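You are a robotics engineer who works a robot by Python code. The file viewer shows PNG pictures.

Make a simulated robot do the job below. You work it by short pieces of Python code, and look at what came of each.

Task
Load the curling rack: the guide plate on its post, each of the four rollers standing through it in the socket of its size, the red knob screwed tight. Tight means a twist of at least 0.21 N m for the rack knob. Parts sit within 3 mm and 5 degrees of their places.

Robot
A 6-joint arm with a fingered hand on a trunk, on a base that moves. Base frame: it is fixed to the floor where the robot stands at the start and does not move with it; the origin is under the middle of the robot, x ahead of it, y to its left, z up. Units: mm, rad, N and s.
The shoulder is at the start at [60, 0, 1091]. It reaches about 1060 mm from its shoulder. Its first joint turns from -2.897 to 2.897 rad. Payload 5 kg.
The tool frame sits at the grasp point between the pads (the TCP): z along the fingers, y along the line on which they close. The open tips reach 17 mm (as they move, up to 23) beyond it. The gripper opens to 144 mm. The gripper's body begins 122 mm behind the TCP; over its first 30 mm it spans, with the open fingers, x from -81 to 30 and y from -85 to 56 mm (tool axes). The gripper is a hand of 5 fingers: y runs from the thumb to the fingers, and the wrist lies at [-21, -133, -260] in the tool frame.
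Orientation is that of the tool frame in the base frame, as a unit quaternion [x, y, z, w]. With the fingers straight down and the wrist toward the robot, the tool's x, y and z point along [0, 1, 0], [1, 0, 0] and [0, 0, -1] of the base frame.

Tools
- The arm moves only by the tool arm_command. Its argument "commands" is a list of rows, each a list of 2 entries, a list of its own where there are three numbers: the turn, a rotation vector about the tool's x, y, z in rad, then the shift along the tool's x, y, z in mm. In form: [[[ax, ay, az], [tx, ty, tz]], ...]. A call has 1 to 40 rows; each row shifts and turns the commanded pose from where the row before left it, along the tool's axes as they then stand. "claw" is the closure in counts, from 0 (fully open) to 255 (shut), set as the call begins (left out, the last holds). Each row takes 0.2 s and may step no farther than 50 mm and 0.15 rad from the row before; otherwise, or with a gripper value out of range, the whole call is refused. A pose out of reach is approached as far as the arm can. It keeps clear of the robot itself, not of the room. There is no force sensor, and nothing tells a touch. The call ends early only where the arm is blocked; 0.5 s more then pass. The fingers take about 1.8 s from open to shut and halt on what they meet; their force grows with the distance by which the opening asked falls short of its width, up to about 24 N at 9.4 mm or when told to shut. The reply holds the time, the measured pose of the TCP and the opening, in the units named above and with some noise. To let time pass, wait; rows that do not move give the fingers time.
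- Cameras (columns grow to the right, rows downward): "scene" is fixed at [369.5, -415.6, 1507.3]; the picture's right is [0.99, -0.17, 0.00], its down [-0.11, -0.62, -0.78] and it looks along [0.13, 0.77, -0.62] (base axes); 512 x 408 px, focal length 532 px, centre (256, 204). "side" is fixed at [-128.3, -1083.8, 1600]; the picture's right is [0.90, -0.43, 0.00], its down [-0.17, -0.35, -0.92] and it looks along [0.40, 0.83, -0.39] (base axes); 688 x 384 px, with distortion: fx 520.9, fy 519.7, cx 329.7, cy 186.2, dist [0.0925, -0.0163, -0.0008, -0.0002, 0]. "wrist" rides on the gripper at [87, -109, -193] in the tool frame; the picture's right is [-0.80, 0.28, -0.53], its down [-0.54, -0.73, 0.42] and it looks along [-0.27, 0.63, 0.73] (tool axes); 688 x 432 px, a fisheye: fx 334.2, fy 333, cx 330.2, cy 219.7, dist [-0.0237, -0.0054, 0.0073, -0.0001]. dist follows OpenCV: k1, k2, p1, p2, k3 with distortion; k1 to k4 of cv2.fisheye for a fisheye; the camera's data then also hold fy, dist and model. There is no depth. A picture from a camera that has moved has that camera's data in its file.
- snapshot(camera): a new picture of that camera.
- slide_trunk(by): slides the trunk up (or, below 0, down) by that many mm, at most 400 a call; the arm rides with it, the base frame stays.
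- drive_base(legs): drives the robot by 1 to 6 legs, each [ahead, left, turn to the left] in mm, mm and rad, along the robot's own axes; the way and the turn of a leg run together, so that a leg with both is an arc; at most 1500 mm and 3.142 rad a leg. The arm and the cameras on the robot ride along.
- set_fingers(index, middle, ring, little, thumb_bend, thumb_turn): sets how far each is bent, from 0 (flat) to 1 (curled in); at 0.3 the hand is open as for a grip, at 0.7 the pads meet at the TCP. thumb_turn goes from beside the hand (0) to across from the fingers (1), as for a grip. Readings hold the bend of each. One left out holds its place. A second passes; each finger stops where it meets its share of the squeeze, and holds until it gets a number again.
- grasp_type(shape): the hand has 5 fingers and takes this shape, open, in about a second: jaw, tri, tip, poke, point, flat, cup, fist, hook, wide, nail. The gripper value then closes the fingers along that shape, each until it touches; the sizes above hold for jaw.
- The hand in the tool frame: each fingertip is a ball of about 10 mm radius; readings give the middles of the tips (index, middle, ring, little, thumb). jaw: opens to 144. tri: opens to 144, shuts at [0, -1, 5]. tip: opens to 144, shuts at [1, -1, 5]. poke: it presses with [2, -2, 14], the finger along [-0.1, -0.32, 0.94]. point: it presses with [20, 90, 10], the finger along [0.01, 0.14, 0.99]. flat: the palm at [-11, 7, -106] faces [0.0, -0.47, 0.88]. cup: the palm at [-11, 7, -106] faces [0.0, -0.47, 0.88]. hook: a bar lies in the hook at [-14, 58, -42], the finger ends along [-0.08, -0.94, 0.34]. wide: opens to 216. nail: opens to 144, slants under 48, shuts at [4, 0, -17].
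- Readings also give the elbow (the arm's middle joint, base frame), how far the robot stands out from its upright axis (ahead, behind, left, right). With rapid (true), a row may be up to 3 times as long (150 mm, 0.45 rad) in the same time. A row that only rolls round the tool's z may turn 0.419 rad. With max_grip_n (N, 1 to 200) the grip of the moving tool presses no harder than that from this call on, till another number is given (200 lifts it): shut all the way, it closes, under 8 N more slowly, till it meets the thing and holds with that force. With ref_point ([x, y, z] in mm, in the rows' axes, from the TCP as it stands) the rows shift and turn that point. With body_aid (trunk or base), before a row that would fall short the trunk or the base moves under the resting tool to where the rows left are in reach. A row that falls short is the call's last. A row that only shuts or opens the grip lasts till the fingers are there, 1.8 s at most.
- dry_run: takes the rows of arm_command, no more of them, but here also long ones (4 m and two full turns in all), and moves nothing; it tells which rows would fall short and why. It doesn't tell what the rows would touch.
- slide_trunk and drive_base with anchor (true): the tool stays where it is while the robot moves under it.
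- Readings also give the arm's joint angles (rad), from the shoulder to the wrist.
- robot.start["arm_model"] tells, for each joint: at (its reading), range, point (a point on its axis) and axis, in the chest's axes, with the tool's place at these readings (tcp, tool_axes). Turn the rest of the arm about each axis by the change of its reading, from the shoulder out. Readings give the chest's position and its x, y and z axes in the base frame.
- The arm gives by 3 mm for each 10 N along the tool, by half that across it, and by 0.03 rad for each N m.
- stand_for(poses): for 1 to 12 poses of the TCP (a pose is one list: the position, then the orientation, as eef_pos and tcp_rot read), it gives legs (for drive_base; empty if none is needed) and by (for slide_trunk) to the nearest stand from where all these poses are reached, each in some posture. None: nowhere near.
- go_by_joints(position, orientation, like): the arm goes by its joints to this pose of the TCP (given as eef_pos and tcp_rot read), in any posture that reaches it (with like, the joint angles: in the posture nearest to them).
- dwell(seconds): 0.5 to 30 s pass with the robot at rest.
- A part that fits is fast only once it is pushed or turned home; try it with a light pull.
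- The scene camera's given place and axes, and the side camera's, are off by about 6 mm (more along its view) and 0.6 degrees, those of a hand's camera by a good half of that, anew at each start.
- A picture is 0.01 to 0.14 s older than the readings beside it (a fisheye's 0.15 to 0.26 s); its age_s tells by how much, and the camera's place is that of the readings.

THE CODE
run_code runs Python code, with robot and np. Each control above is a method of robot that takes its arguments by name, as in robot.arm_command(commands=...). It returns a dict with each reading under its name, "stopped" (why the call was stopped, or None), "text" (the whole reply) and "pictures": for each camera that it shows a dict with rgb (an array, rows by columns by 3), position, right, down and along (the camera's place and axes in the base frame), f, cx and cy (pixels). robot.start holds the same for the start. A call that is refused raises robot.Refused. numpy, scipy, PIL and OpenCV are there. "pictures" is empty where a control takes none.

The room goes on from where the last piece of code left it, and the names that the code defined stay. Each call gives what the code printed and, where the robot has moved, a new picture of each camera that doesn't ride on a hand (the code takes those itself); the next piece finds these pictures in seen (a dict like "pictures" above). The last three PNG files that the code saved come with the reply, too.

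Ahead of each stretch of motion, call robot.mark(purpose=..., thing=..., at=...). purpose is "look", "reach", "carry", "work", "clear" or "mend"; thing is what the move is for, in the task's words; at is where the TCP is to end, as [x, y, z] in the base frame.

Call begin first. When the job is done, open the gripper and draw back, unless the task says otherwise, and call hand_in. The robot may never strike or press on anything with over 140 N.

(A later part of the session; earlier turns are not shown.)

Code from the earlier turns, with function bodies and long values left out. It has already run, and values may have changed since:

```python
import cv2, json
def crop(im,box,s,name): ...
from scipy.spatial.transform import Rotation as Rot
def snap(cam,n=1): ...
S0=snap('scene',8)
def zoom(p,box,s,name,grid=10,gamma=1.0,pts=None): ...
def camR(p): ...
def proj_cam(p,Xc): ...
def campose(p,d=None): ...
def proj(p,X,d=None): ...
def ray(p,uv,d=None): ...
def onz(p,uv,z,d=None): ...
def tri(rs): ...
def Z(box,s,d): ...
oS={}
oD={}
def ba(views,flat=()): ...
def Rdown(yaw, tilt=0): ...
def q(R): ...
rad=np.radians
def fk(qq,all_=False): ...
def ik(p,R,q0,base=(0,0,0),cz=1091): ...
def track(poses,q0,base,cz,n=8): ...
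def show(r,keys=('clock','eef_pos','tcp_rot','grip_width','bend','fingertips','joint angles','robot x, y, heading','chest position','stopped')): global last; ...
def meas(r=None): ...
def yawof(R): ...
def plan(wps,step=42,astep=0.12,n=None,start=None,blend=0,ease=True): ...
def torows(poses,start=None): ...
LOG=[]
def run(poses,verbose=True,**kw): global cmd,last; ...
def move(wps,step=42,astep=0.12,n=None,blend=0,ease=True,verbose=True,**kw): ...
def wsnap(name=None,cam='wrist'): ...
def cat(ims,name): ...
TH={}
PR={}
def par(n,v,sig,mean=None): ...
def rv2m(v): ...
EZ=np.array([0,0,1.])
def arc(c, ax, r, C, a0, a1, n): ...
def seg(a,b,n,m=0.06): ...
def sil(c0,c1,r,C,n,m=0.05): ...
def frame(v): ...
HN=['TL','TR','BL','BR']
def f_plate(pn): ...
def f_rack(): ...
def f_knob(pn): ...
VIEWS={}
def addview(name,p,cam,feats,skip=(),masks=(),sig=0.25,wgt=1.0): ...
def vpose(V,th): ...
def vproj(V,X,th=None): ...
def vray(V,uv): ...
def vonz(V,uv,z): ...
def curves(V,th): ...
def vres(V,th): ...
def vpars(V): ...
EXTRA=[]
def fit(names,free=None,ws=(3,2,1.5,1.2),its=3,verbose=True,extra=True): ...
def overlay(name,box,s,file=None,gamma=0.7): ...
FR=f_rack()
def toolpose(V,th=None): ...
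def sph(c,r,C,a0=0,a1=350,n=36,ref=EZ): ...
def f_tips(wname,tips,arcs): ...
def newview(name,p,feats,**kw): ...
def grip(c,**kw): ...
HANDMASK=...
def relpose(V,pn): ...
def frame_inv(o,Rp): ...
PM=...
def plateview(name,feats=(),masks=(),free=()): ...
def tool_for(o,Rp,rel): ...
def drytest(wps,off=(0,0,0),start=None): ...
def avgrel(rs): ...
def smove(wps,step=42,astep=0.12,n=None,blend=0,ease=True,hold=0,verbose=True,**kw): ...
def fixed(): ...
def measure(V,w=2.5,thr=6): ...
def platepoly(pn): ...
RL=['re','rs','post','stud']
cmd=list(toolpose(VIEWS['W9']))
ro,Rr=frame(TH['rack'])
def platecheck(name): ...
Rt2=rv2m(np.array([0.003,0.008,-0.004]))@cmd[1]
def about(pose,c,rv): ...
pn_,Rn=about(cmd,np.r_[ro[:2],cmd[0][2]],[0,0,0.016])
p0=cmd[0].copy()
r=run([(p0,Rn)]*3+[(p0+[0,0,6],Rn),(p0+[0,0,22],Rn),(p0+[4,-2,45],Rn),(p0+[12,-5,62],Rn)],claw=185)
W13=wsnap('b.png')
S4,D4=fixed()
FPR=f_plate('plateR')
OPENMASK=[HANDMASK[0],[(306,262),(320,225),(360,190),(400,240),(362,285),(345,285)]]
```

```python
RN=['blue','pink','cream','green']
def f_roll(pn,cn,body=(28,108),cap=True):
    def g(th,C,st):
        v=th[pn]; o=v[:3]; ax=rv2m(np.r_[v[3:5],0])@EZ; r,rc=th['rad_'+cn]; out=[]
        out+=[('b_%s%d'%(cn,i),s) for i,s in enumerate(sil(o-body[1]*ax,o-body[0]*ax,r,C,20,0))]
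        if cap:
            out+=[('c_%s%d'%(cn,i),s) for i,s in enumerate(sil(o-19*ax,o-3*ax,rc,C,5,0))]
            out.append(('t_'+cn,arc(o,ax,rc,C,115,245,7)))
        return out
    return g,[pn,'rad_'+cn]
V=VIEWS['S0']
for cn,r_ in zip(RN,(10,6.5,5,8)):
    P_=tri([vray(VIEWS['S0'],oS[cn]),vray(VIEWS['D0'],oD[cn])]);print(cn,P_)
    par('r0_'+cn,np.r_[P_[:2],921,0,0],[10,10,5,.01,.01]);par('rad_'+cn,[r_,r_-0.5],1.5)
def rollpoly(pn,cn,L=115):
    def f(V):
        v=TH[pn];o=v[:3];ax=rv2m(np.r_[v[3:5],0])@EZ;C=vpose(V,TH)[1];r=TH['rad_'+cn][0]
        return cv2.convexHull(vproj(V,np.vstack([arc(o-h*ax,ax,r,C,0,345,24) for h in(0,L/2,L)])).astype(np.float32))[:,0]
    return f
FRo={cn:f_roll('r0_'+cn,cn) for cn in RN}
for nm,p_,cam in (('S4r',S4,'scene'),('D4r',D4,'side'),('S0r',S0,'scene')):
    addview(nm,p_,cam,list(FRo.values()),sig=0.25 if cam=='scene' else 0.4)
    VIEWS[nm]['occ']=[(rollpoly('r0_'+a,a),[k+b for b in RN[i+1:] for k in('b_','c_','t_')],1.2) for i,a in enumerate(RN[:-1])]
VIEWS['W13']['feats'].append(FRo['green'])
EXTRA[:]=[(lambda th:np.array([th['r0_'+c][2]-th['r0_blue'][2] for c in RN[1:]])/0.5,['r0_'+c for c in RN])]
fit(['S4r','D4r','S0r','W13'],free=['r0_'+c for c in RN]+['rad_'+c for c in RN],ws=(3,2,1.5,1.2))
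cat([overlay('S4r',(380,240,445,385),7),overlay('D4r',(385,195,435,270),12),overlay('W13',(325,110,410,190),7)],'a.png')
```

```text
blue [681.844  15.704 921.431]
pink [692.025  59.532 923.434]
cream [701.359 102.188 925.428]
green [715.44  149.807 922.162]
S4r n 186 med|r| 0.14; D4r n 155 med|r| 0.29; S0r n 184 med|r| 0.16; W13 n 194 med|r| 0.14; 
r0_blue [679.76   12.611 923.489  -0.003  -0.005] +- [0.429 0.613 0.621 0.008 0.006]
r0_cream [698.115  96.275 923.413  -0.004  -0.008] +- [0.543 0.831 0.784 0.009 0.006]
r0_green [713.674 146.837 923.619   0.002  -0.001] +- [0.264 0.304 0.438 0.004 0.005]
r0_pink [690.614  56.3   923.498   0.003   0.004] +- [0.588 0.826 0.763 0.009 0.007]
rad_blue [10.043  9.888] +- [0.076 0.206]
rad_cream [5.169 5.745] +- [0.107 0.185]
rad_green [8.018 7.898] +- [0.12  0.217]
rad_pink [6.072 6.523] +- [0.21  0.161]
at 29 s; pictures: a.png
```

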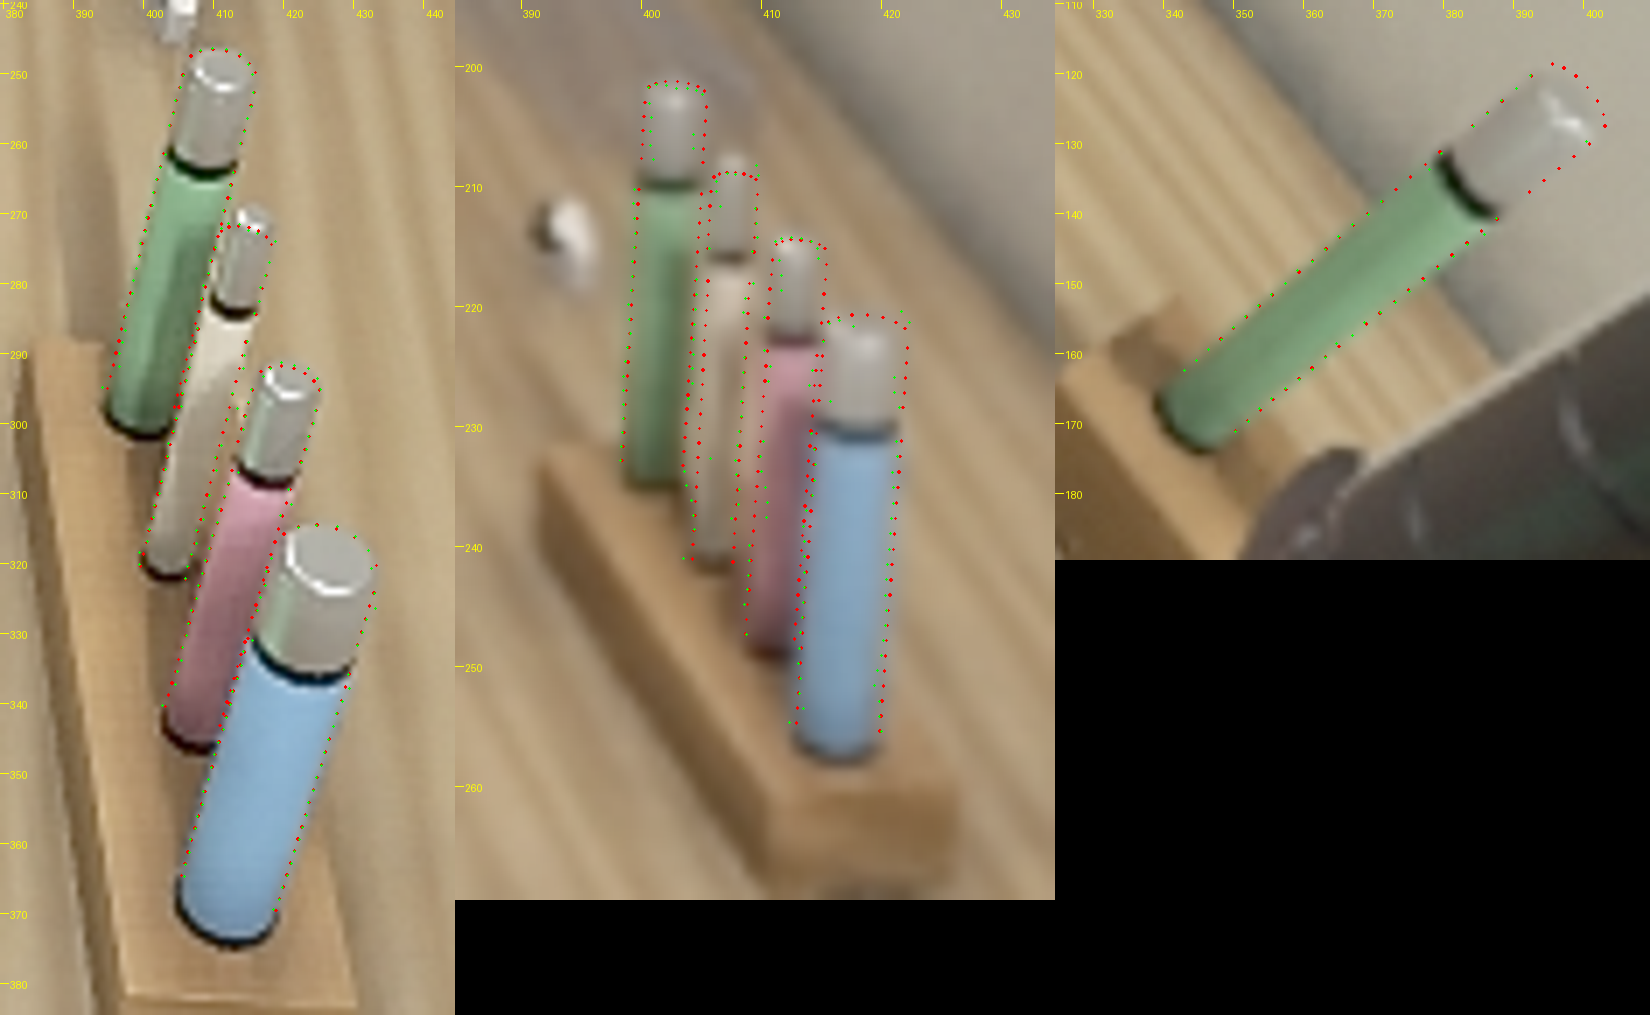

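```python
cmd=list(toolpose(VIEWS['W13']))
robot.mark(purpose='reach',thing='blue roller',at=[678.5,13.5,910])
R14=Rdown(rad(-14))
r=smove([([560,85,968],Rdown(rad(-3))),([662,22,968],R14),([678.5,13.8,952],R14)],step=40,blend=12,hold=1,max_grip_n=12)
W14=wsnap('b.png');S5,D5=fixed()
TH['r0_cream'][:2]=[702.4,102];TH['r0_pink'][:2]=[691.3,57.5]
for c in RN: PR['r0_'+c][0][:2]=TH['r0_'+c][:2]
newview('W14',W14,list(FRo.values()),masks=OPENMASK)
overlay('W14',(190,170,400,380),5,'a.png')
```

```text
t 32.1 rows 9 pos [681.9  11.5 961.1] err [ 3.4 -2.3  9.1] yaw -13.65 roterr(deg) [ 0.13 -0.91  0.35] w 38.7 stopped None
at 32 s; pictures: scene, side, b.png, a.png
```

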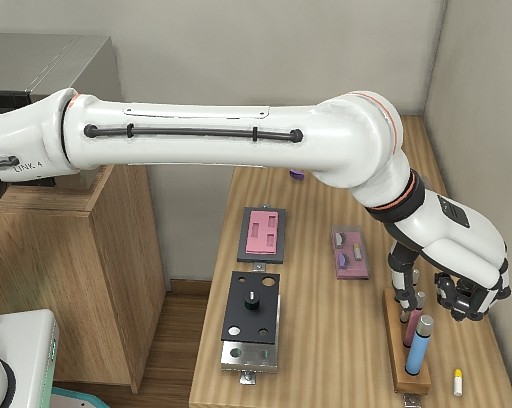

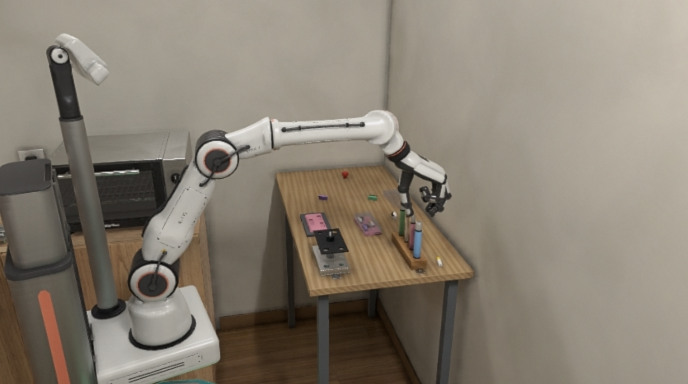

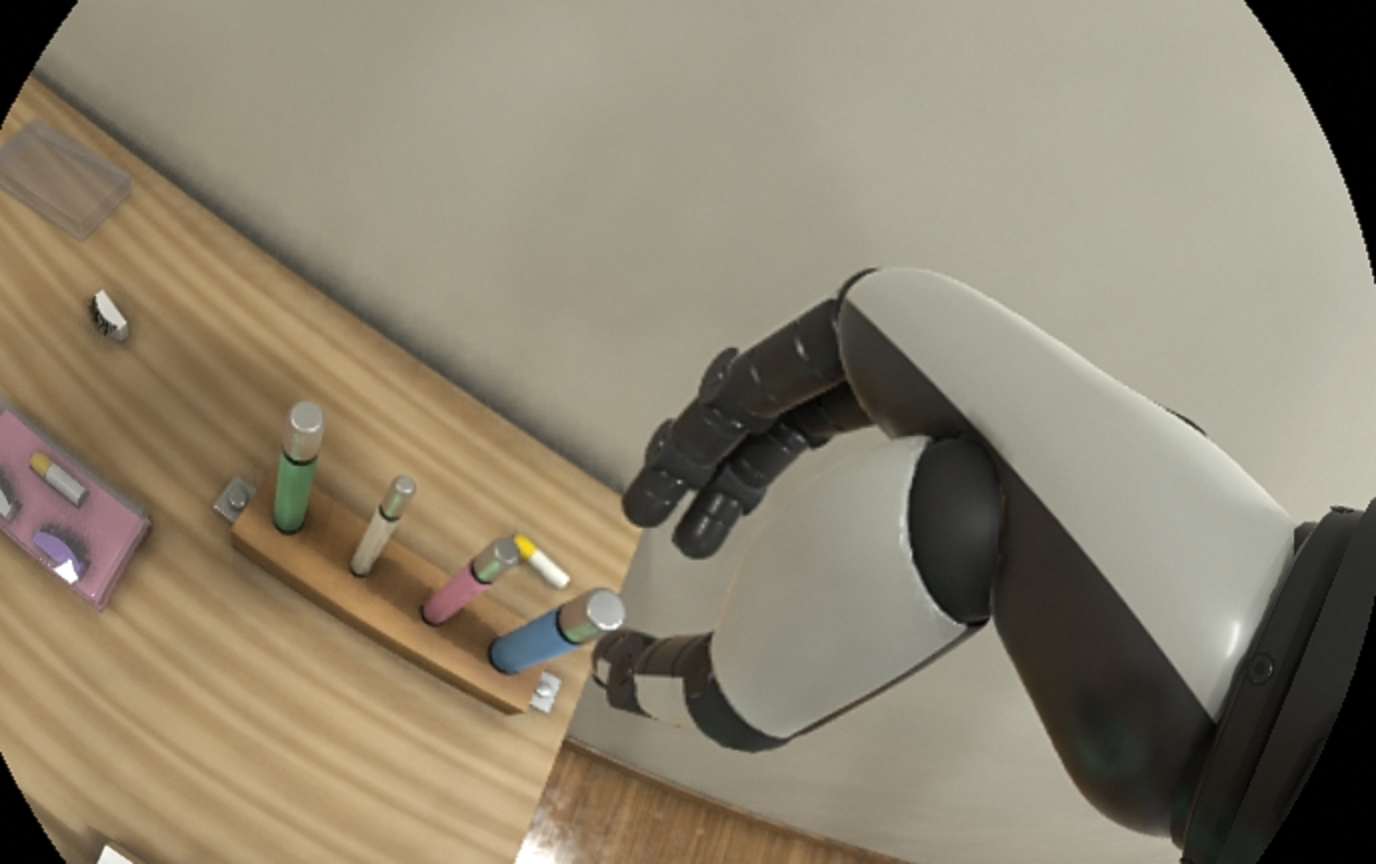

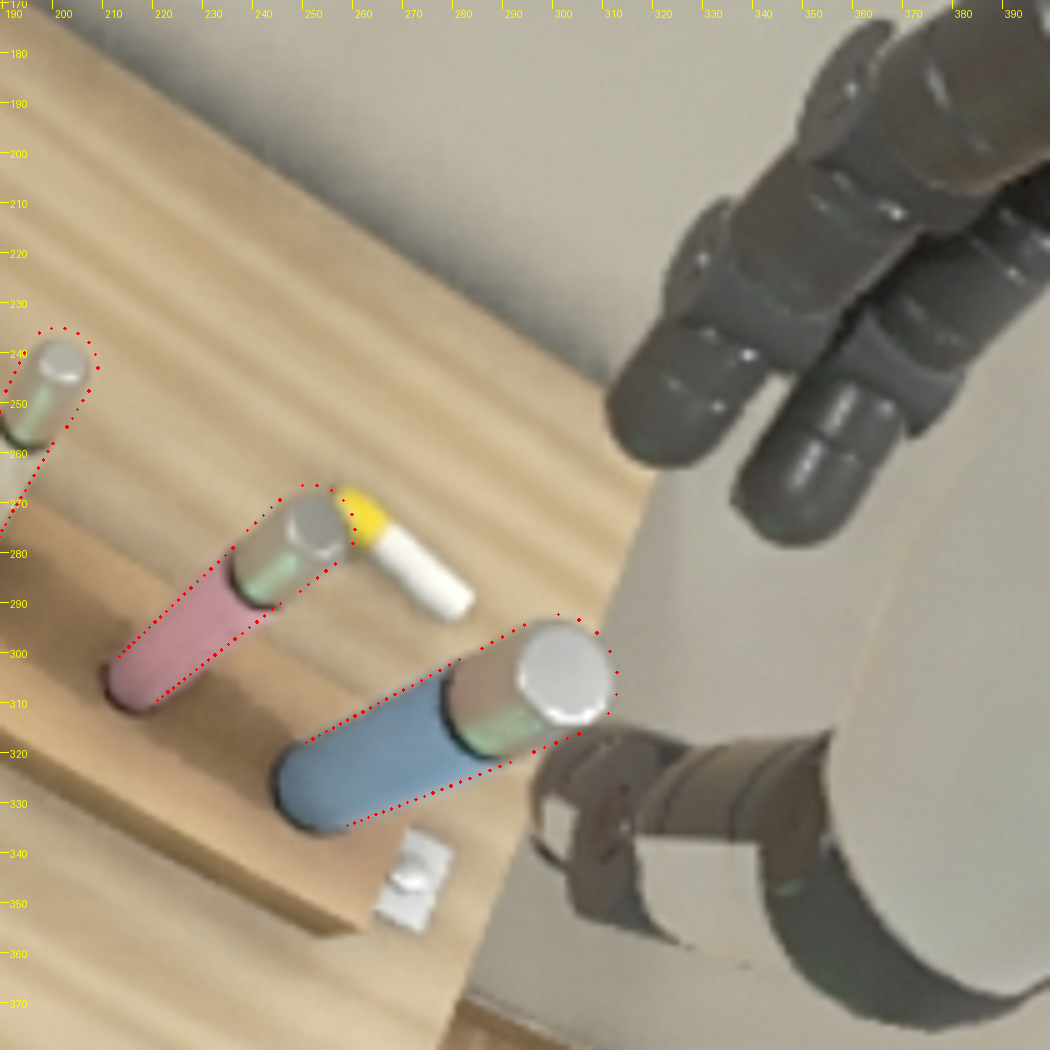

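```python
print(last['text'])
def f_roll(pn,cn,body=(28,105),cap=True,ring=True,holez=None,end=False):
    def g(th,C,st):
        v=th[pn]; o=v[:3]; ax=rv2m(np.r_[v[3:5],0])@EZ; r,rc=th['rad_'+cn]; out=[]
        out+=[('b_%s%d'%(cn,i),s) for i,s in enumerate(sil(o-body[1]*ax,o-body[0]*ax,r,C,20,0))]
        if cap:
            out+=[('c_%s%d'%(cn,i),s) for i,s in enumerate(sil(o-19*ax,o-3*ax,rc,C,5,0))]
            out.append(('t_'+cn,arc(o-0.4*ax,ax,rc-0.3,C,115,245,7)))
        if ring: out.append(('g_'+cn,arc(o-th['ringh'][0]*ax,ax,r,C,-55,55,7)))
        if end: out.append(('e_'+cn,arc(o-th['rlen'][0]*ax,ax,r-0.6,C,-55,55,7)))
        return out
    return g,[pn,'rad_'+cn,'ringh']+(['rlen'] if end else [])
par('ringh',[25.5],2);par('rlen',[136],8)
FRo={cn:f_roll('r0_'+cn,cn) for cn in RN}
for cn,r_ in zip(RN,(10,6.5,5,8)): par('rad_'+cn,[r_,r_-0.6],[.3,.5]);TH['r0_'+cn][2]=922
for nm in('S4r','D4r','S0r','W14'): VIEWS[nm]['feats']=list(FRo.values())
for nm in('S4r','D4r','S0r'):
    VIEWS[nm]['skip']|={'g_'};VIEWS[nm]['occ']=[(rollpoly('r0_'+a,a),[k+b for b in RN[i+1:] for k in('b_','c_','t_')],1.2) for i,a in enumerate(RN[:-1])]
VIEWS['W13']['feats']=[FPR,FR,FRo['green']]
fit(['S4r','D4r','S0r','W13','W14'],free=['r0_'+c for c in RN]+['rad_'+c for c in RN]+['ringh','v_W14'],ws=(2.5,2,1.5,1.2))
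p,R=toolpose(VIEWS['W14']);print(p,np.degrees(Rot.from_matrix(R@R14.T).as_rotvec()),TH['v_W14'])
cat([overlay('S4r',(380,240,445,385),7),overlay('W14',(125,190,325,350),6)],'a.png')
```

```text
clock: 32.1
eef_pos: [681.9, 11.5, 961.1]
tcp_rot: [0.786, 0.618, 0.007, 0.004]
grip_width: 38.7
shape: tri
bend: [0.59, 0.59, 0.95, 0.96, 0.6, 1.0]
fingertips: [[11.6, 29.7, 6.0], [-12.6, 29.9, 5.5], [-35.4, -10.2, -78.2], [-50.8, -12.1, -88.3], [0.0, -30.8, 4.1]]
joint angles: [0.236, 0.414, 0.0, 1.148, -0.29, 1.073, -0.281]
elbow: [143.6, 116.5, 1179.9]
joints allow a turn about the tool's z of: [1.222, -1.047]
trunk travel left (down, up): [-280.0, 310.0]
robot x, y, heading: [-89.4, 155.9, 0.001]
stands out: [852.0, 319.0, 319.0, 319.0]
chest position: [-90.7, 158.1, 871.0]
chest axes: [[1.0, 0.0032, -0.0013], [-0.0032, 1.0, 0.0], [0.0013, 0.0, 1.0]]
S4r n 184 med|r| 0.15; D4r n 161 med|r| 0.35; S0r n 186 med|r| 0.17; W13 n 202 med|r| 0.14; W14 n 234 med|r| 0.13; 
r0_blue [679.838  12.769 922.649  -0.004  -0.004] +- [0.225 0.309 0.377 0.003 0.002]
r0_cream [701.74  101.984 922.887   0.001  -0.012] +- [0.23  0.229 0.429 0.002 0.003]
r0_green [713.476 146.668 922.323   0.004  -0.006] +- [0.241 0.195 0.37  0.003 0.005]
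r0_pink [691.154  57.246 922.459  -0.002  -0.004] +- [0.212 0.243 0.407 0.003 0.003]
rad_blue [10.077  9.807] +- [0.056 0.139]
rad_cream [5.187 5.271] +- [0.061 0.156]
rad_green [8.138 7.867] +- [0.082 0.134]
rad_pink [6.63  6.403] +- [0.102 0.107]
ringh [26.018] +- [0.34]
[680.944  12.337 961.758] [ 0.104 -0.856  0.295] [-0.232  0.069  0.108  0.     0.    -0.001]
at 32 s; pictures: a.png
```

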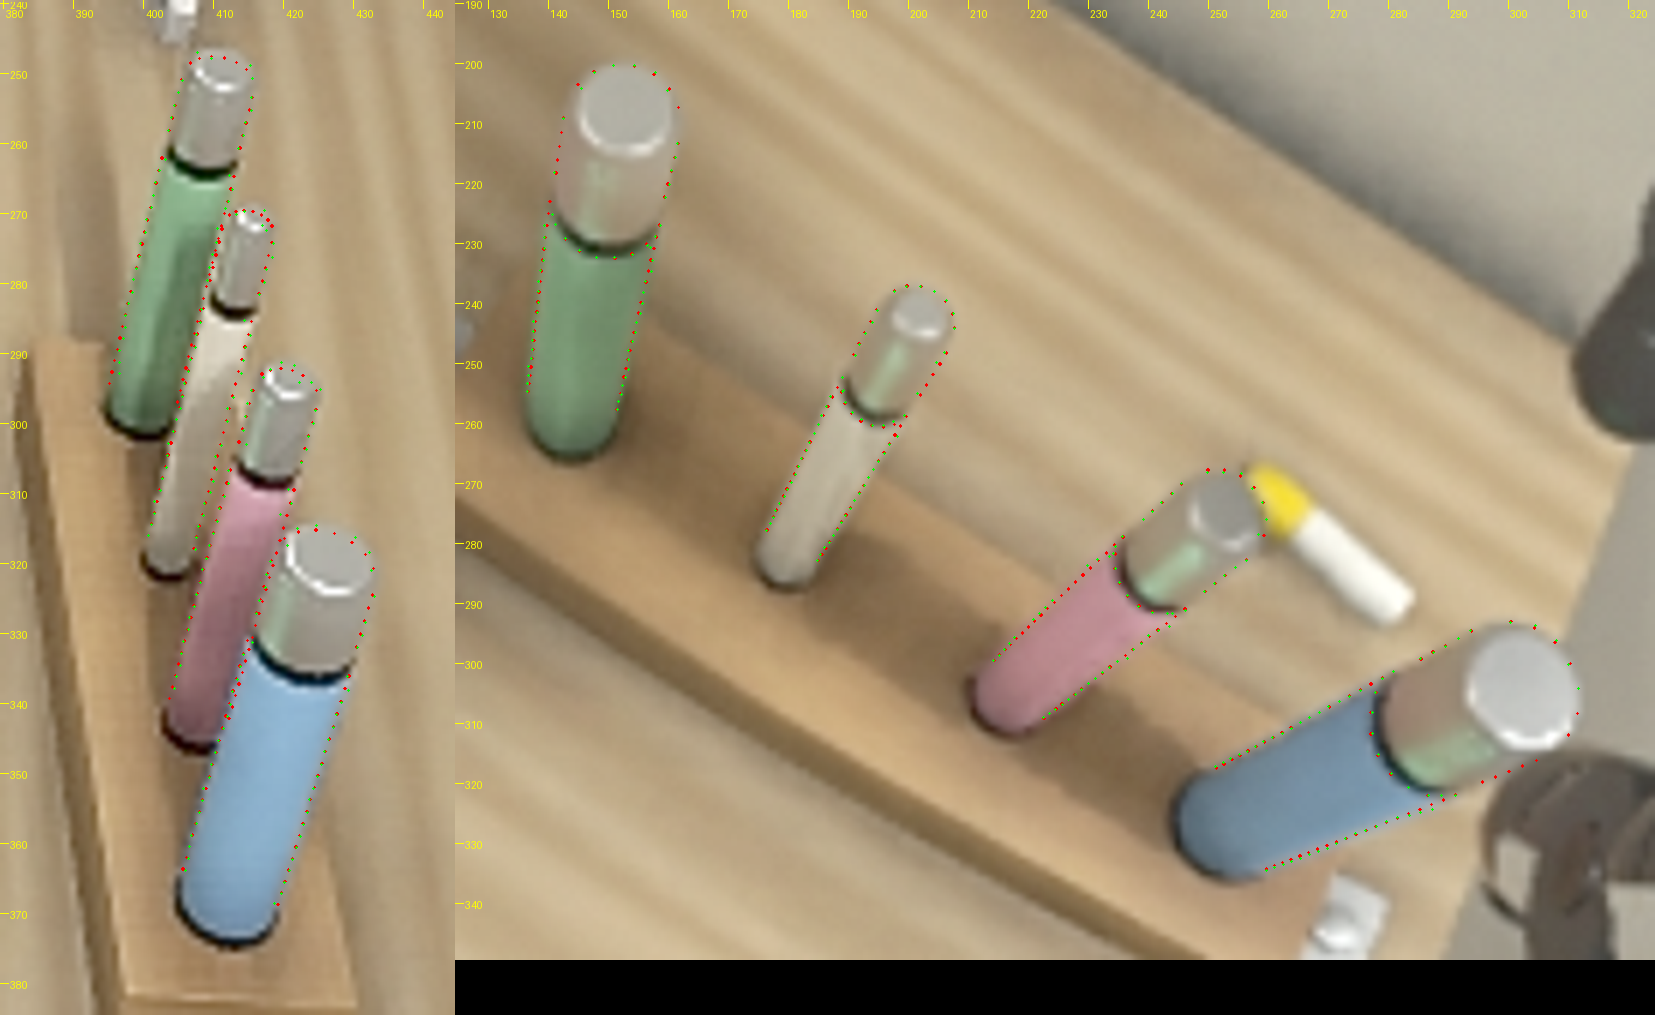

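```python
KEY='fingertips at the last pose, as now bent (base frame)'
def truecmd():
    f=lambda t:np.array(robot.dry_run(commands=[[[0,0,0],list(t)]])[KEY],float)
    a=f([0,0,0]); ax=[(f(np.eye(3)[i]*1500)-a).mean(0)/1500 for i in range(3)]
    R=Rot.from_matrix(np.array(ax).T).as_matrix(); p=(a-np.array(last['fingertips'])@R.T).mean(0); return p,R
p,R=truecmd();print(p,np.degrees(Rot.from_matrix(R@R14.T).as_rotvec()))
for c0,R0_,p_,R_ in LOG: print(c0.round(1),(p_-c0).round(1),np.degrees(Rot.from_matrix(R_@R0_.T).as_rotvec()).round(2))
```

```text
[680.853  11.624 959.443] [-0.034 -0.621  0.105]
[ 720.  518. 1100.] [ 0.1 -1.3  0.6] [ 0.24 -0.08  0.32]
[720.3 518.3 801.5] [ 0.  -1.7  1.2] [ 0.08  0.24 -0.08]
[720.3 518.3 801.5] [-0.1 -0.4  1.3] [ 0.16  0.32 -0.16]
[705. 497. 875.] [ 1.6 -1.5 -1. ] [-0.   -0.   -0.32]
[455.8 138.7 929.4] [ 72.6 104.7  11. ] [-0.11  0.07 -2.35]
[456.  139.5 906.6] [ 2.8 -0.6 -1.1] [0.03 0.31 0.25]
[456.4 139.8 892.1] [ 1.1 -1.   1.7] [ 0.24 -0.69 -0.24]
[456.2 139.3 870.6] [ 2.4 -0.5  1.7] [-0.03 -0.75 -0.01]
[456.2 139.2 869.4] [ 2.3 -0.4  3. ] [ 0.06 -0.64 -0.17]
[456.2 139.2 870.9] [ 2.3 -0.4  1.7] [ 0.22 -0.46 -0.29]
[468.2 134.2 932.9] [2.6 0.4 0.6] [ 0.04 -0.14 -0.13]
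[678.5  13.8 952. ] [ 3.4 -2.3  9.1] [ 0.13 -0.91  0.35]
at 32 s; pictures: scene, side
```

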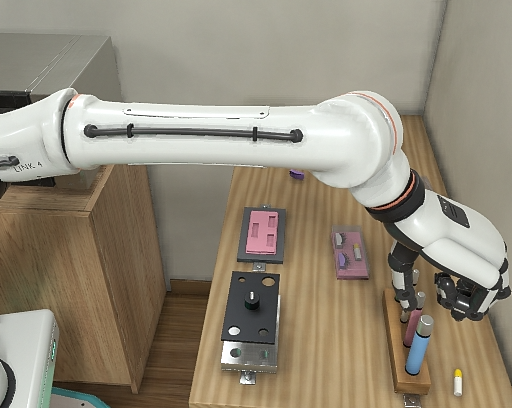

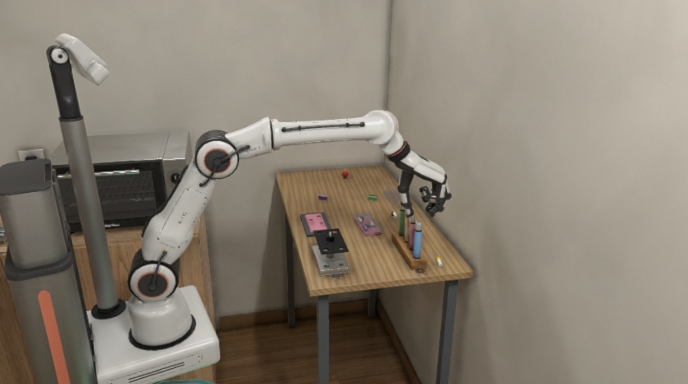

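```python
print(TH['v_W13'])
for n in ('W13','W3','W4','W7','W8'): PR['v_'+n][1][:3]=3 if n=='W13' else 1
def sync():
    global cmd; cmd=list(truecmd()); return cmd
sync()
off=toolpose(VIEWS['W14'])[0]-cmd[0];print(off)
top=TH['r0_blue'][:3]
g=np.r_[top[:2],914]-R14@[0,2.2,0]-np.r_[off[:2]*0.7,1]
r=smove([(g+[0,0,25],R14),(g,R14)],step=22,blend=4)
r=run([tuple(cmd)]*5,claw=255,max_grip_n=12);show(r,('fingertips','bend'))
W15=wsnap();S6,D6=fixed()
newview('W15',W15,[FRo[c] for c in RN[1:]],masks=PM)
fit(['W15'],free=['v_W15']);p,R=toolpose(VIEWS['W15']);print(p,np.degrees(Rot.from_matrix(R@R14.T).as_rotvec()))
VIEWS['W15']['feats'].append(FRo['blue'])
cat([overlay('W15',(230,220,390,370),6),zoom(S6,(385,270,470,385),7,None,gamma=0.7)],'a.png')
```

```text
[-2.833  3.607  1.387 -0.004 -0.003  0.002]
[0.091 0.712 2.315]
t 33.3 rows 4 pos [678.   11.7 914.3] err [ 0.4 -1.1  1.3] yaw -14.22 roterr(deg) [ 0.07 -0.09 -0.22] w 38.7 stopped None
t 35.6 rows 5 pos [678.   11.9 914.5] err [ 0.4 -0.9  1.5] yaw -14.22 roterr(deg) [ 0.07 -0.09 -0.22] w 7.3 stopped None
fingertips [[13.4, 12.9, 5.3], [-13.1, 16.9, 4.9], [-35.2, -9.9, -88.8], [-51.3, -9.1, -97.1], [-0.7, -16.4, 4.3]]
bend [0.67, 0.67, 1.0, 1.0, 0.68, 1.0]
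W15 n 178 med|r| 0.18; 
[676.763  13.988 913.077] [ 0.183 -0.082 -0.193]
at 36 s; pictures: scene, side, a.png
```

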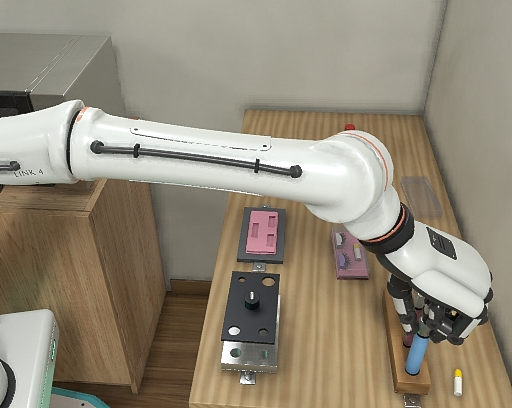

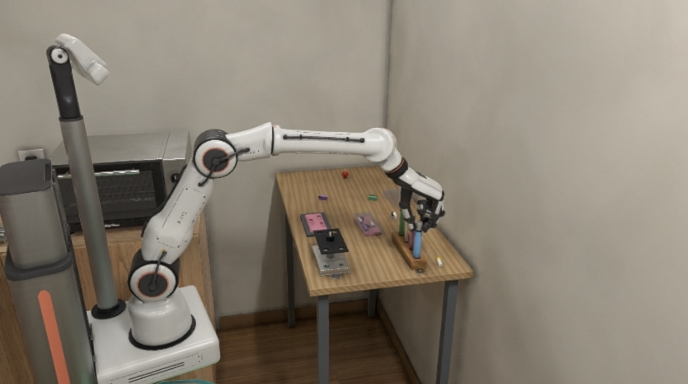

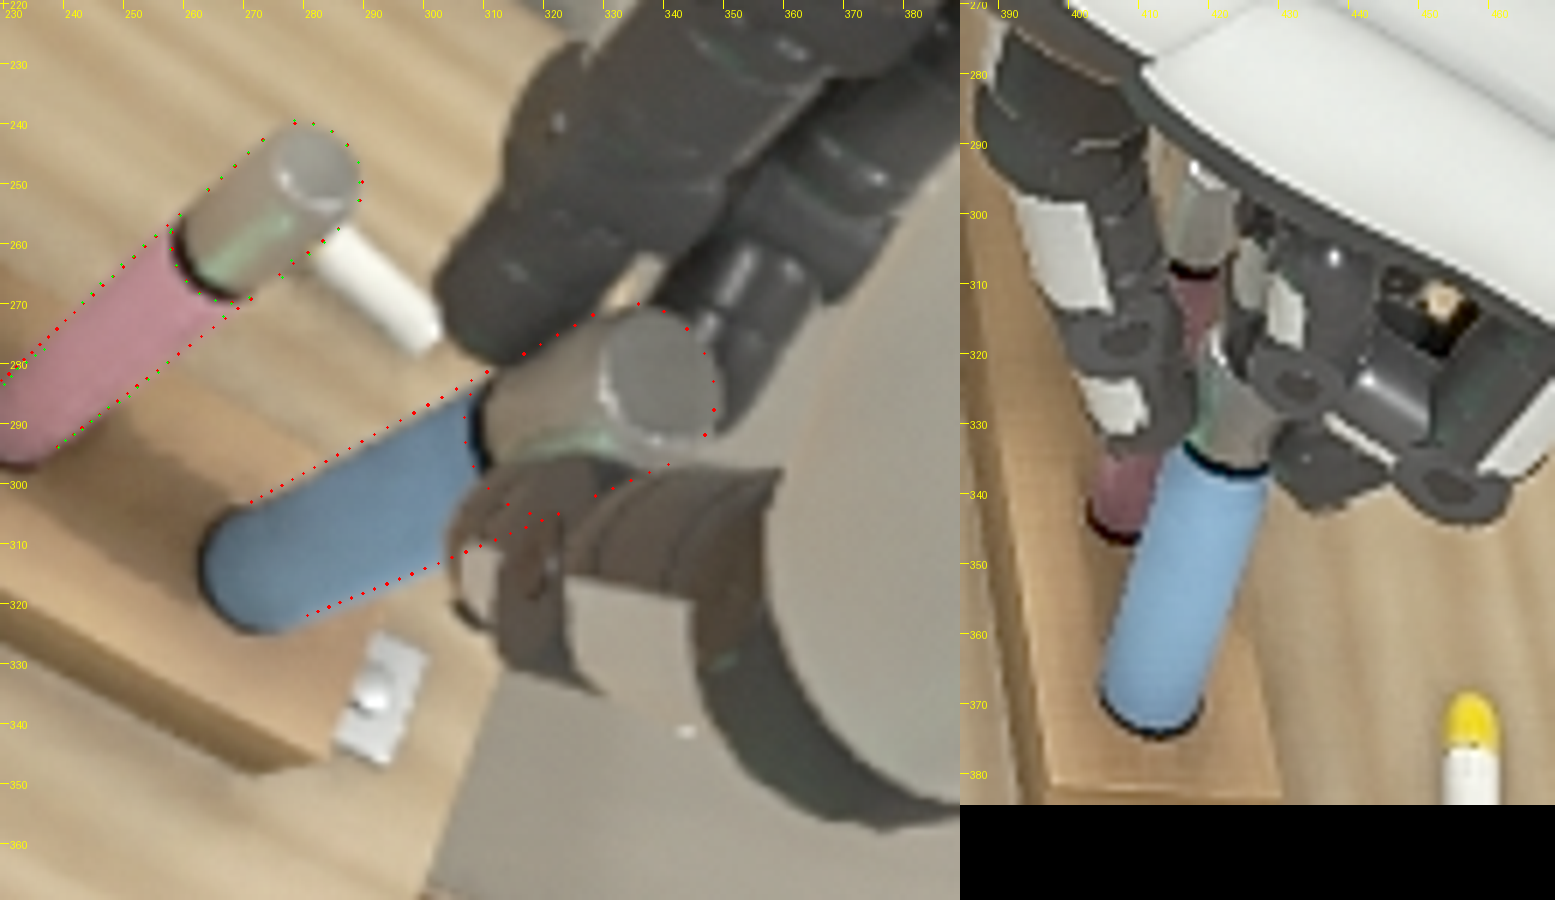

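```python
def hole(k,plate='plateR'):
    o,R=frame(TH[plate]); return o+R@np.r_[TH['holes'].reshape(4,2)[HN.index(k)],0]
def sock(k): return hole(k,'rack')
print({k:(hole(k).round(1),sock(k).round(1)) for k in HN})
robot.mark(purpose='carry',thing='blue roller',at=[491,185,914])
p0=cmd[0].copy(); h=hole('TR'); pt=np.r_[h[:2],999]-R14@[0,2.5,0]
r=smove([(p0+[0,0,62],R14),(p0+[-35,22,92],R14),(pt+[20,-18,6],R14),(pt,R14)],step=32,blend=12,hold=1);show(r,('fingertips',))
W16=wsnap();S7,D7=fixed()
cat([zoom(W16,(170,200,390,400),4,None,gamma=0.7),zoom(S7,(225,190,310,350),6,None,gamma=0.7),zoom(D7,(305,170,365,280),8,None,gamma=0.7)],'a.png')
```

```text
{'TL': (array([450.9, 195.5, 855.4]), array([450.2, 195.4, 799.1])), 'TR': (array([493.4, 184.4, 855.2]), array([492.8, 184.7, 799.1])), 'BL': (array([424.4,  95. , 854.7]), array([424.9,  94.5, 799.1])), 'BR': (array([467.1,  83.8, 854.5]), array([467.7,  83.9, 799.1]))}
t 38.9 rows 13 pos [ 490.7  184.5 1000.5] err [-0.3 -0.5  1.5] yaw -14.22 roterr(deg) [ 0.14 -0.18 -0.22] w 8.3 stopped None
fingertips [[12.7, 14.5, 5.6], [-12.6, 16.1, 4.1], [-35.3, -5.4, -92.9], [-52.0, -7.7, -100.4], [-0.1, -15.8, 3.8]]
at 39 s; pictures: scene, side, a.png
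```

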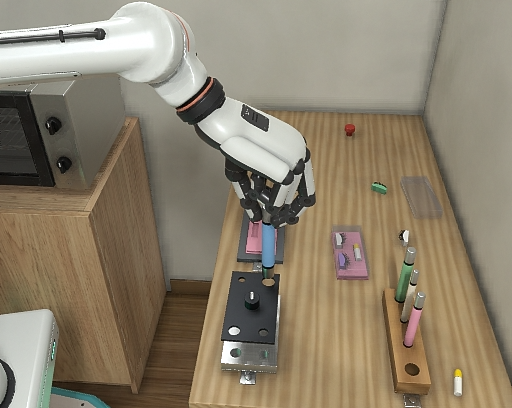

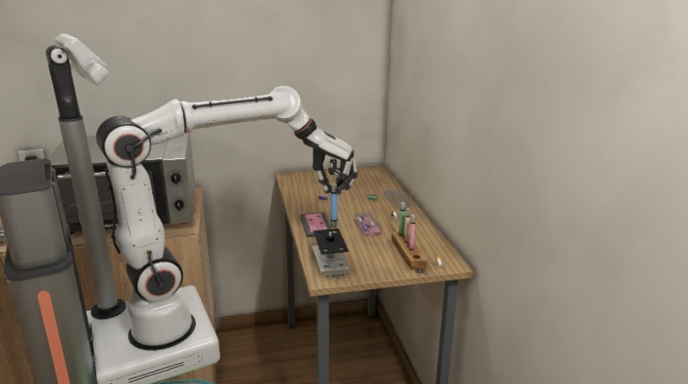

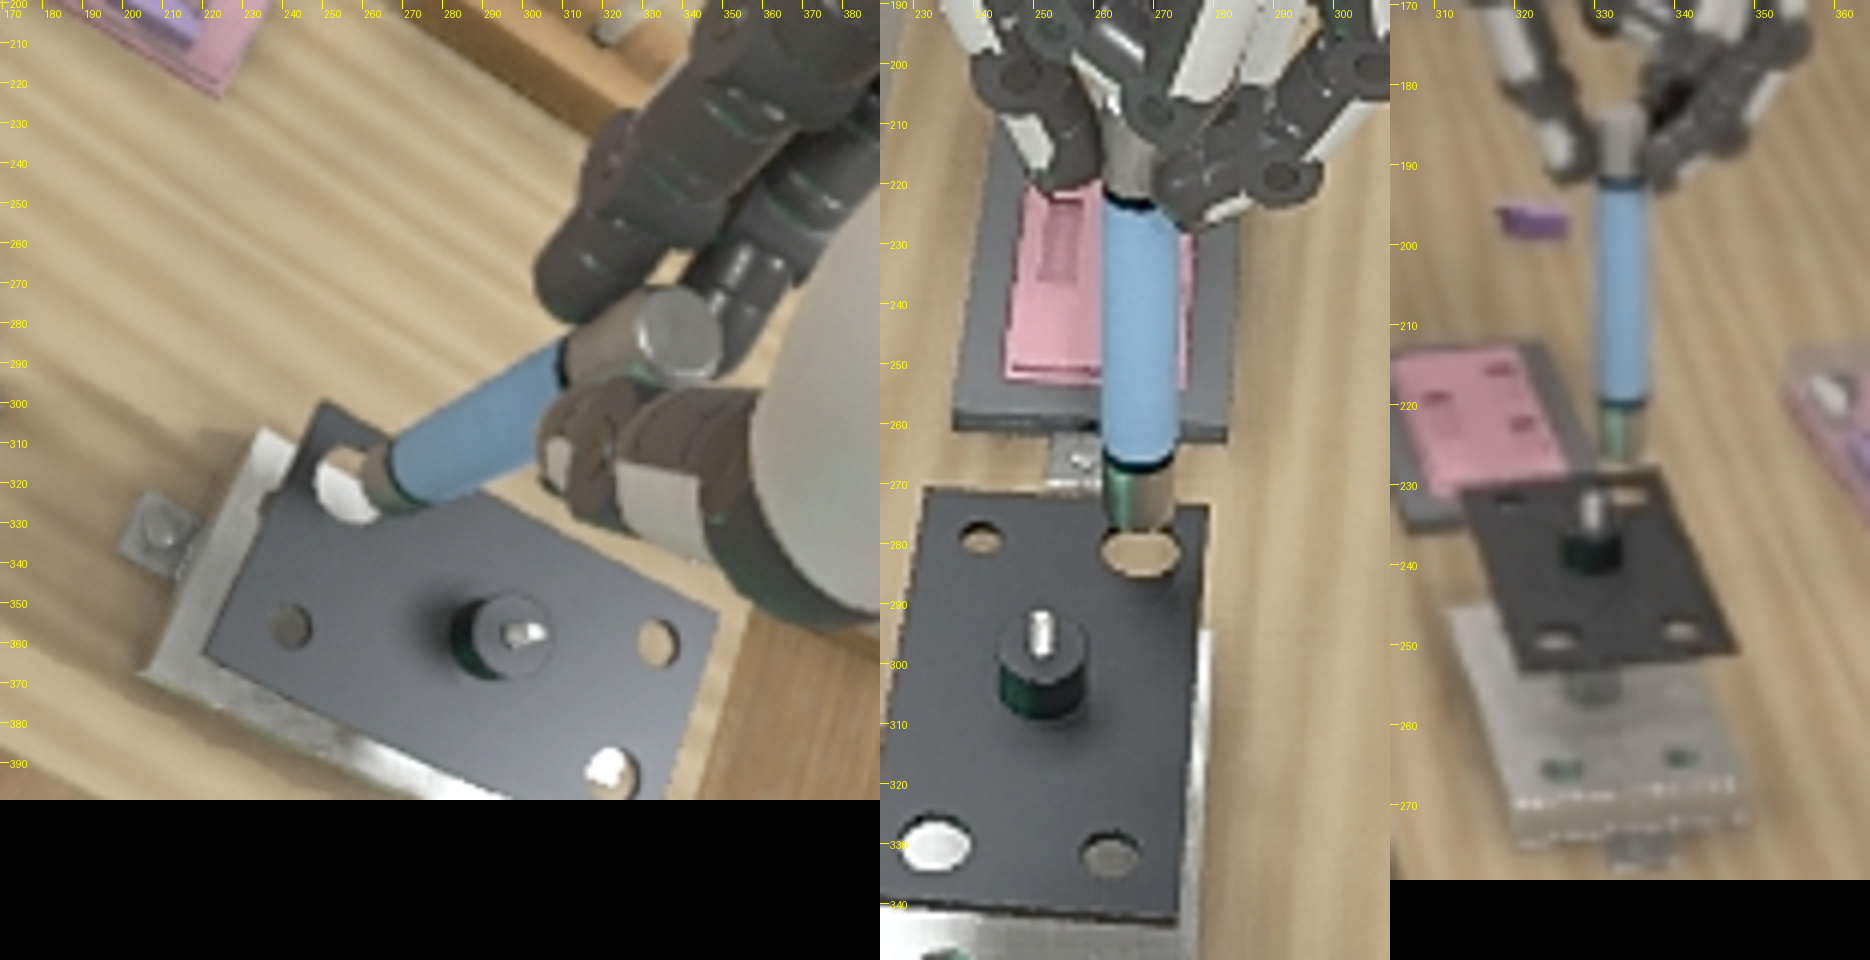

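```python
def raxis(pn,th=None):
    v=(th or TH)[pn]; return v[:3],rv2m(np.r_[v[3:5],0])@EZ
def segdist(P_,C,a,b):
    # distance between segments P->C and a->b (sampled along a-b)
    S=a+(b-a)*np.linspace(0,1,40)[:,None]; D=C-P_; L=np.linalg.norm(D,axis=1); D=D/L[:,None]
    W=S[None]-P_[:,None]; t=np.clip((W*D[:,None]).sum(2),0,None); return np.linalg.norm(W-t[...,None]*D[:,None],axis=2).min(1)
_measure1=measure
def measure(V,w=2.5,thr=6):
    _measure1(V,w,thr)
    if 'occ3' not in V: return
    P_=np.vstack([c[1] for c in curves(V,TH)]);C=vpose(V,TH)[1];lab=V['lab'];pn=V['occ3']['plate']
    mm=np.linalg.norm(C-P_.mean(0))/V['p']['f']
    o,R=frame(TH[pn]);Pl=(P_-o)@R;Cl=(C-o)@R;wd,l,t=TH['pdim'][:3]
    isplate=np.array([x[:2] in('pe','ph','hu','bo') for x in lab])
    for zz in(0,-t):
        s=(zz-Pl[:,2])/(Cl[2]-Pl[:,2]);Hh=Pl+s[:,None]*(Cl-Pl)
        V['ok']&=~((s>0)&(abs(Hh[:,0])<wd/2+1.5*mm)&(abs(Hh[:,1])<l/2+1.5*mm)&~isplate)
    V['ok']&=~((P_[:,2]<TH['rack'][2]-0.5))
    ishub=np.array([x[:2] in('hu','bo','st','po') or x[0]=='k' for x in lab])
    V['ok']&=~((segdist(P_,C,o+[0,0,6],o+[0,0,V['occ3'].get('hubh',14)])<12+1.5*mm)&~ishub)
    for rp,cn in V['occ3']['rollers']:
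        a,ax=raxis(rp);r=TH['rad_'+cn][0];own=np.array([cn in x for x in lab])
        V['ok']&=~((segdist(P_,C,a-ax*r*0.6,a-ax*(TH['rlen'][0]-r*0.6))<r+1.5*mm)&~own)
    if V['cam']!='wrist' and 'tool' in V['occ3']:
        p,R=V['occ3']['tool']
        for a,b,r in (([0,-20,4],[0,-65,-60],13),([0,-65,-60],[0,-60,-130],22),([13,18,5],[13,70,-55],12),([-13,18,5],[-13,70,-55],12),([-35,-5,-90],[-38,35,-50],13),([-52,-8,-100],[-58,25,-62],13),([-45,35,-55],[-45,45,-115],22),([-25,50,-115],[-25,-60,-160],55)):
            V['ok']&=segdist(P_,C,p+R@np.array(a,float),p+R@np.array(b,float))>r+2
def f_held(pn,cn):
    def g(th,C,st):
        o,ax=raxis(pn,th); r,rc=th['rad_'+cn]; L=th['rlen'][0]; out=[]
        out+=[('b_%s%d'%(cn,i),s) for i,s in enumerate(sil(o-110*ax,o-29*ax,r,C,22,0))]
        out+=[('d_%s%d'%(cn,i),s) for i,s in enumerate(sil(o-(L-4)*ax,o-118*ax,rc,C,5,0))]
        out.append(('t_'+cn,arc(o-0.4*ax,ax,rc-0.3,C,115,245,7)))
        out.append(('g_'+cn,arc(o-th['ringh'][0]*ax,ax,r,C,-55,55,7)))
        out.append(('h_'+cn,arc(o-th['ring2'][0]*ax,ax,r,C,-55,55,7)))
        out.append(('e_'+cn,arc(o-(L-0.8)*ax,ax,rc-0.3,C,-55,55,7)))
        return out
    return g,[pn,'rad_'+cn,'ringh','ring2','rlen']
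par('ring2',[111.5],3);par('rlen',[139],4)
PLACED=[]
RM=[[(357,315),(362,285),(400,240),(520,200),(688,250),(688,432),(380,362),(342,345),(308,335),(299,312),(306,296),(322,292),(345,296),(357,296)],[(299,264),(318,220),(360,190),(400,240),(362,285),(350,295),(349,275),(338,266),(314,283),(304,278)]]
def rollcheck(name,cn,rel,pics=None,free=(),draw=True,newplate=True,ws=(6,4,2.5,1.5,1.2)):
    global PLN
    W,(S,D)=pics or (wsnap(),fixed()); pn='ro_'+name; par(pn,np.zeros(5),1); F=f_held(pn,cn)
    if newplate:
        par('pl_'+name,TH[PLN],[.3,.3,.3,.02,.005,.005]);PLN='pl_'+name
    FP=f_plate(PLN); others=[f_held(a,b) for a,b in PLACED]
    newview(name,W,[F,FP,FR],masks=RM,skip=['bore','stud','post','rs1','rs3','re1'])
    p,R=toolpose(VIEWS[name]); ax=R@rel[1]; t=np.cross(EZ,ax); par(pn,np.r_[p+R@rel[0],t[:2]],[4,4,4,.1,.1])
    addview('S'+name,S,'scene',[F,FP,FR],skip=['bore','hub','stud','post','t_','pe2'])
    addview('D'+name,D,'side',[F,FP,FR],skip=['bore','hub','stud','postt','ph0','ph1','t_'],sig=0.4)
    for n in(name,'S'+name,'D'+name): VIEWS[n]['occ3']=dict(plate=PLN,rollers=[(pn,cn)]+PLACED,tool=(p,R))
    fr=['v_'+name,pn]+([PLN] if newplate else [])+list(free)
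    fit([name,'S'+name,'D'+name],free=fr,ws=ws,verbose=fr,extra=False)
    p,R=toolpose(VIEWS[name]);o,ax=raxis(pn);rel=(R.T@(o-p),R.T@ax)
    print('tool',p,'tool-cmd',p-cmd[0],np.degrees(Rot.from_matrix(R@cmd[1].T).as_rotvec()),'rel',rel)
    k=SOCK[cn];at_=lambda z:o+ax*(z-o[2])/ax[2];bot=o-ax*TH['rlen'][0]
    print('plate yaw off %.2f deg'%np.degrees(TH[PLN][3]-TH['rack'][3]),'bottom',bot,'| axis-hole',(at_(hole(k,PLN)[2])-hole(k,PLN))[:2],'axis-socket',(at_(sock(k)[2])-sock(k))[:2],'top-socket',(o-sock(k)))
    if draw:
        c=vproj(VIEWS['S'+name],o-ax*70)[0].astype(int); c2=vproj(VIEWS['D'+name],o-ax*70)[0].astype(int)
        cat([overlay(name,(200,240,370,400),5),overlay('S'+name,(c[0]-40,c[1]-50,c[0]+40,c[1]+65),7),overlay('D'+name,(c2[0]-20,c2[1]-30,c2[0]+20,c2[1]+40),11)],'a.png')
    return rel
SOCK=dict(blue='TR',cream='TL',green='BL',pink='BR');PLN='plateR'
rel=rollcheck('W16','blue',(np.array([0,2.5,-9.]),np.array([0,0,-1.])),pics=(W16,(S7,D7)),free=['rlen','ring2'])
```

```text
W16 n 222 med|r| 0.18; SW16 n 259 med|r| 0.13; DW16 n 263 med|r| 0.17; 
pl_W16 [458.918 139.849 854.351  -0.257   0.006   0.002] +- [0.083 0.133 0.164 0.002 0.002 0.003]
ring2 [110.303] +- [0.474]
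rlen [137.726] +- [0.554]
ro_W16 [ 492.108  184.965 1010.679   -0.03     0.001] +- [0.232 0.319 0.382 0.003 0.002]
v_W16 [-0.29   0.337 -1.26  -0.002 -0.001  0.001] +- [0.454 0.335 0.409 0.001 0.001 0.001]
tool [489.771 185.792 999.11 ] tool-cmd [-1.19   0.795  0.11 ] [ 0.176 -0.085 -0.176] rel (array([ -0.191,   2.476, -11.569]), array([ 0.033, -0.006, -0.999]))
plate yaw off -0.70 deg bottom [491.974 180.787 873.016] | axis-hole [-1.468 -4.409] axis-socket [-0.915 -6.191] top-socket [ -0.71    0.231 211.594]
at 39 s; pictures: a.png
```

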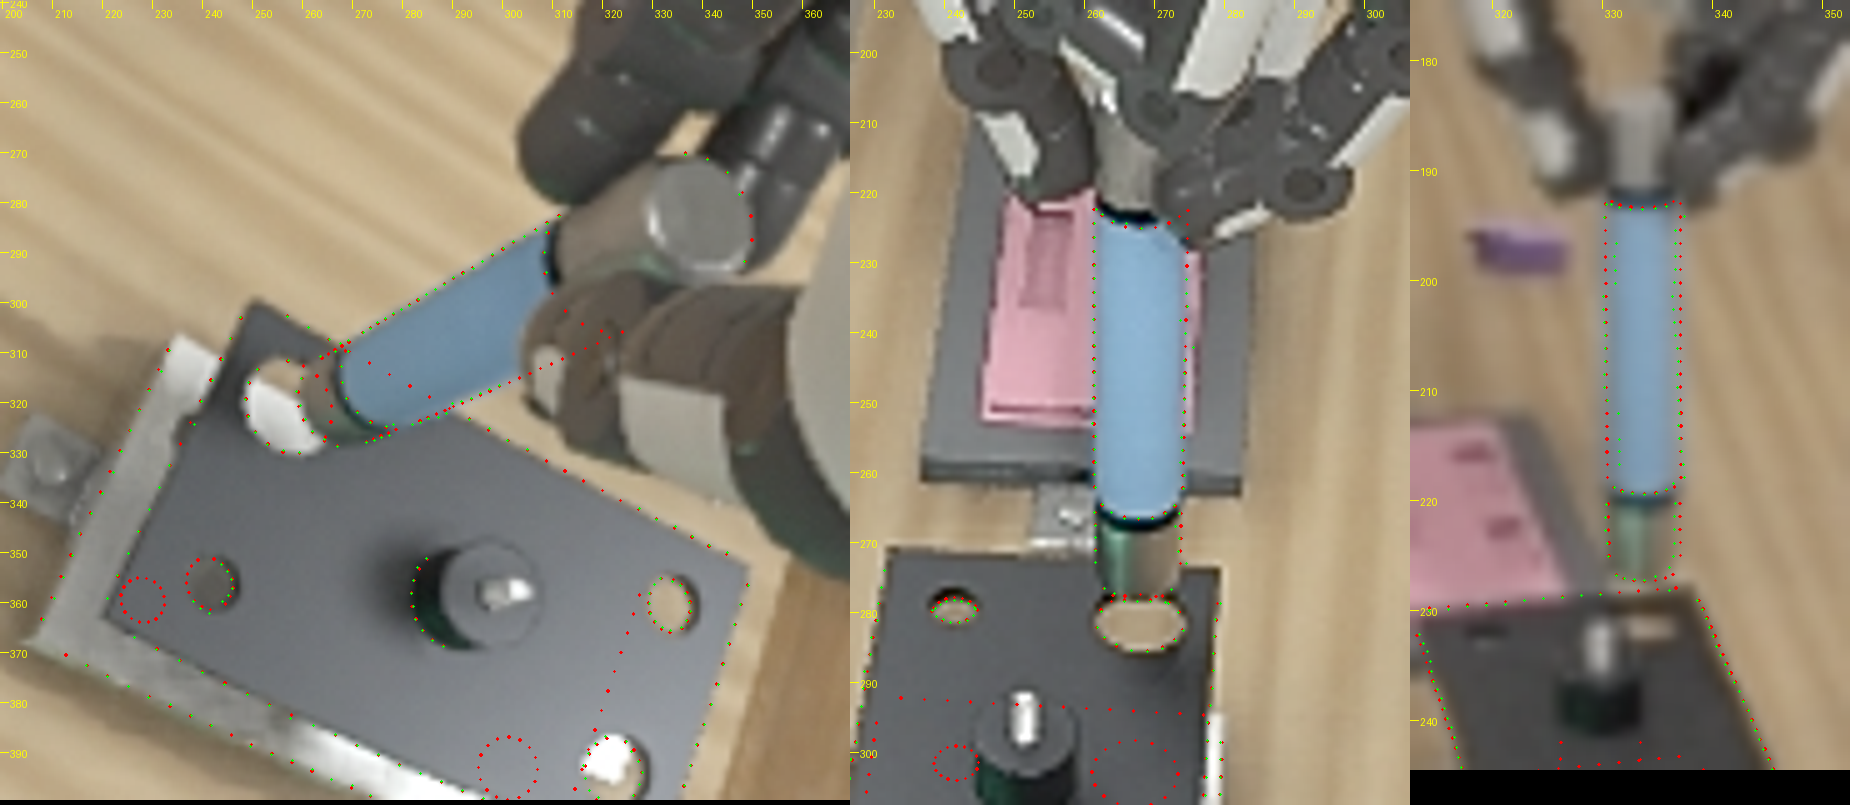

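```python
def aim(pn,bottom,axis=EZ,gain=1.0):
    o,ax=raxis(pn); axis=np.array(axis,float)/np.linalg.norm(axis); rv=np.cross(ax,axis)*gain; Q=rv2m(rv)
    b=o-ax*TH['rlen'][0]
    return np.array(bottom,float)+Q@(cmd[0]-b),Q@cmd[1]
sync()
h=hole('TR',PLN)
r=smove([aim('ro_W16',h+[0,0,4])],n=3,hold=1)
rel=rollcheck('W17','blue',rel)
```

```text
t 40.1 rows 4 pos [492.6 184.6 983.3] err [ 1.2  0.1 -0.9] yaw -13.96 roterr(deg) [0.05 0.   0.03] w 8.3 stopped None
W17 n 207 med|r| 0.17; SW17 n 256 med|r| 0.15; DW17 n 258 med|r| 0.16; 
pl_W17 [458.971 139.911 854.21   -0.259   0.005   0.002] +- [0.083 0.122 0.157 0.002 0.002 0.003]
ro_W17 [494.073 184.786 995.297  -0.004   0.002] +- [0.208 0.285 0.252 0.002 0.002]
v_W17 [ 0.047  0.106 -0.538 -0.001 -0.     0.   ] +- [0.441 0.338 0.406 0.001 0.001 0.001]
tool [491.395 186.331 984.474] tool-cmd [-0.029  1.87   0.265] [-0.006  0.016 -0.214] rel (array([ -0.519,   2.904, -10.862]), array([ 0.033, -0.006, -0.999]))
plate yaw off -0.77 deg bottom [493.833 184.293 857.571] | axis-hole [ 0.297 -0.374] axis-socket [ 0.913 -0.651] top-socket [  1.256   0.052 196.211]
at 40 s; pictures: scene, side, a.png
```

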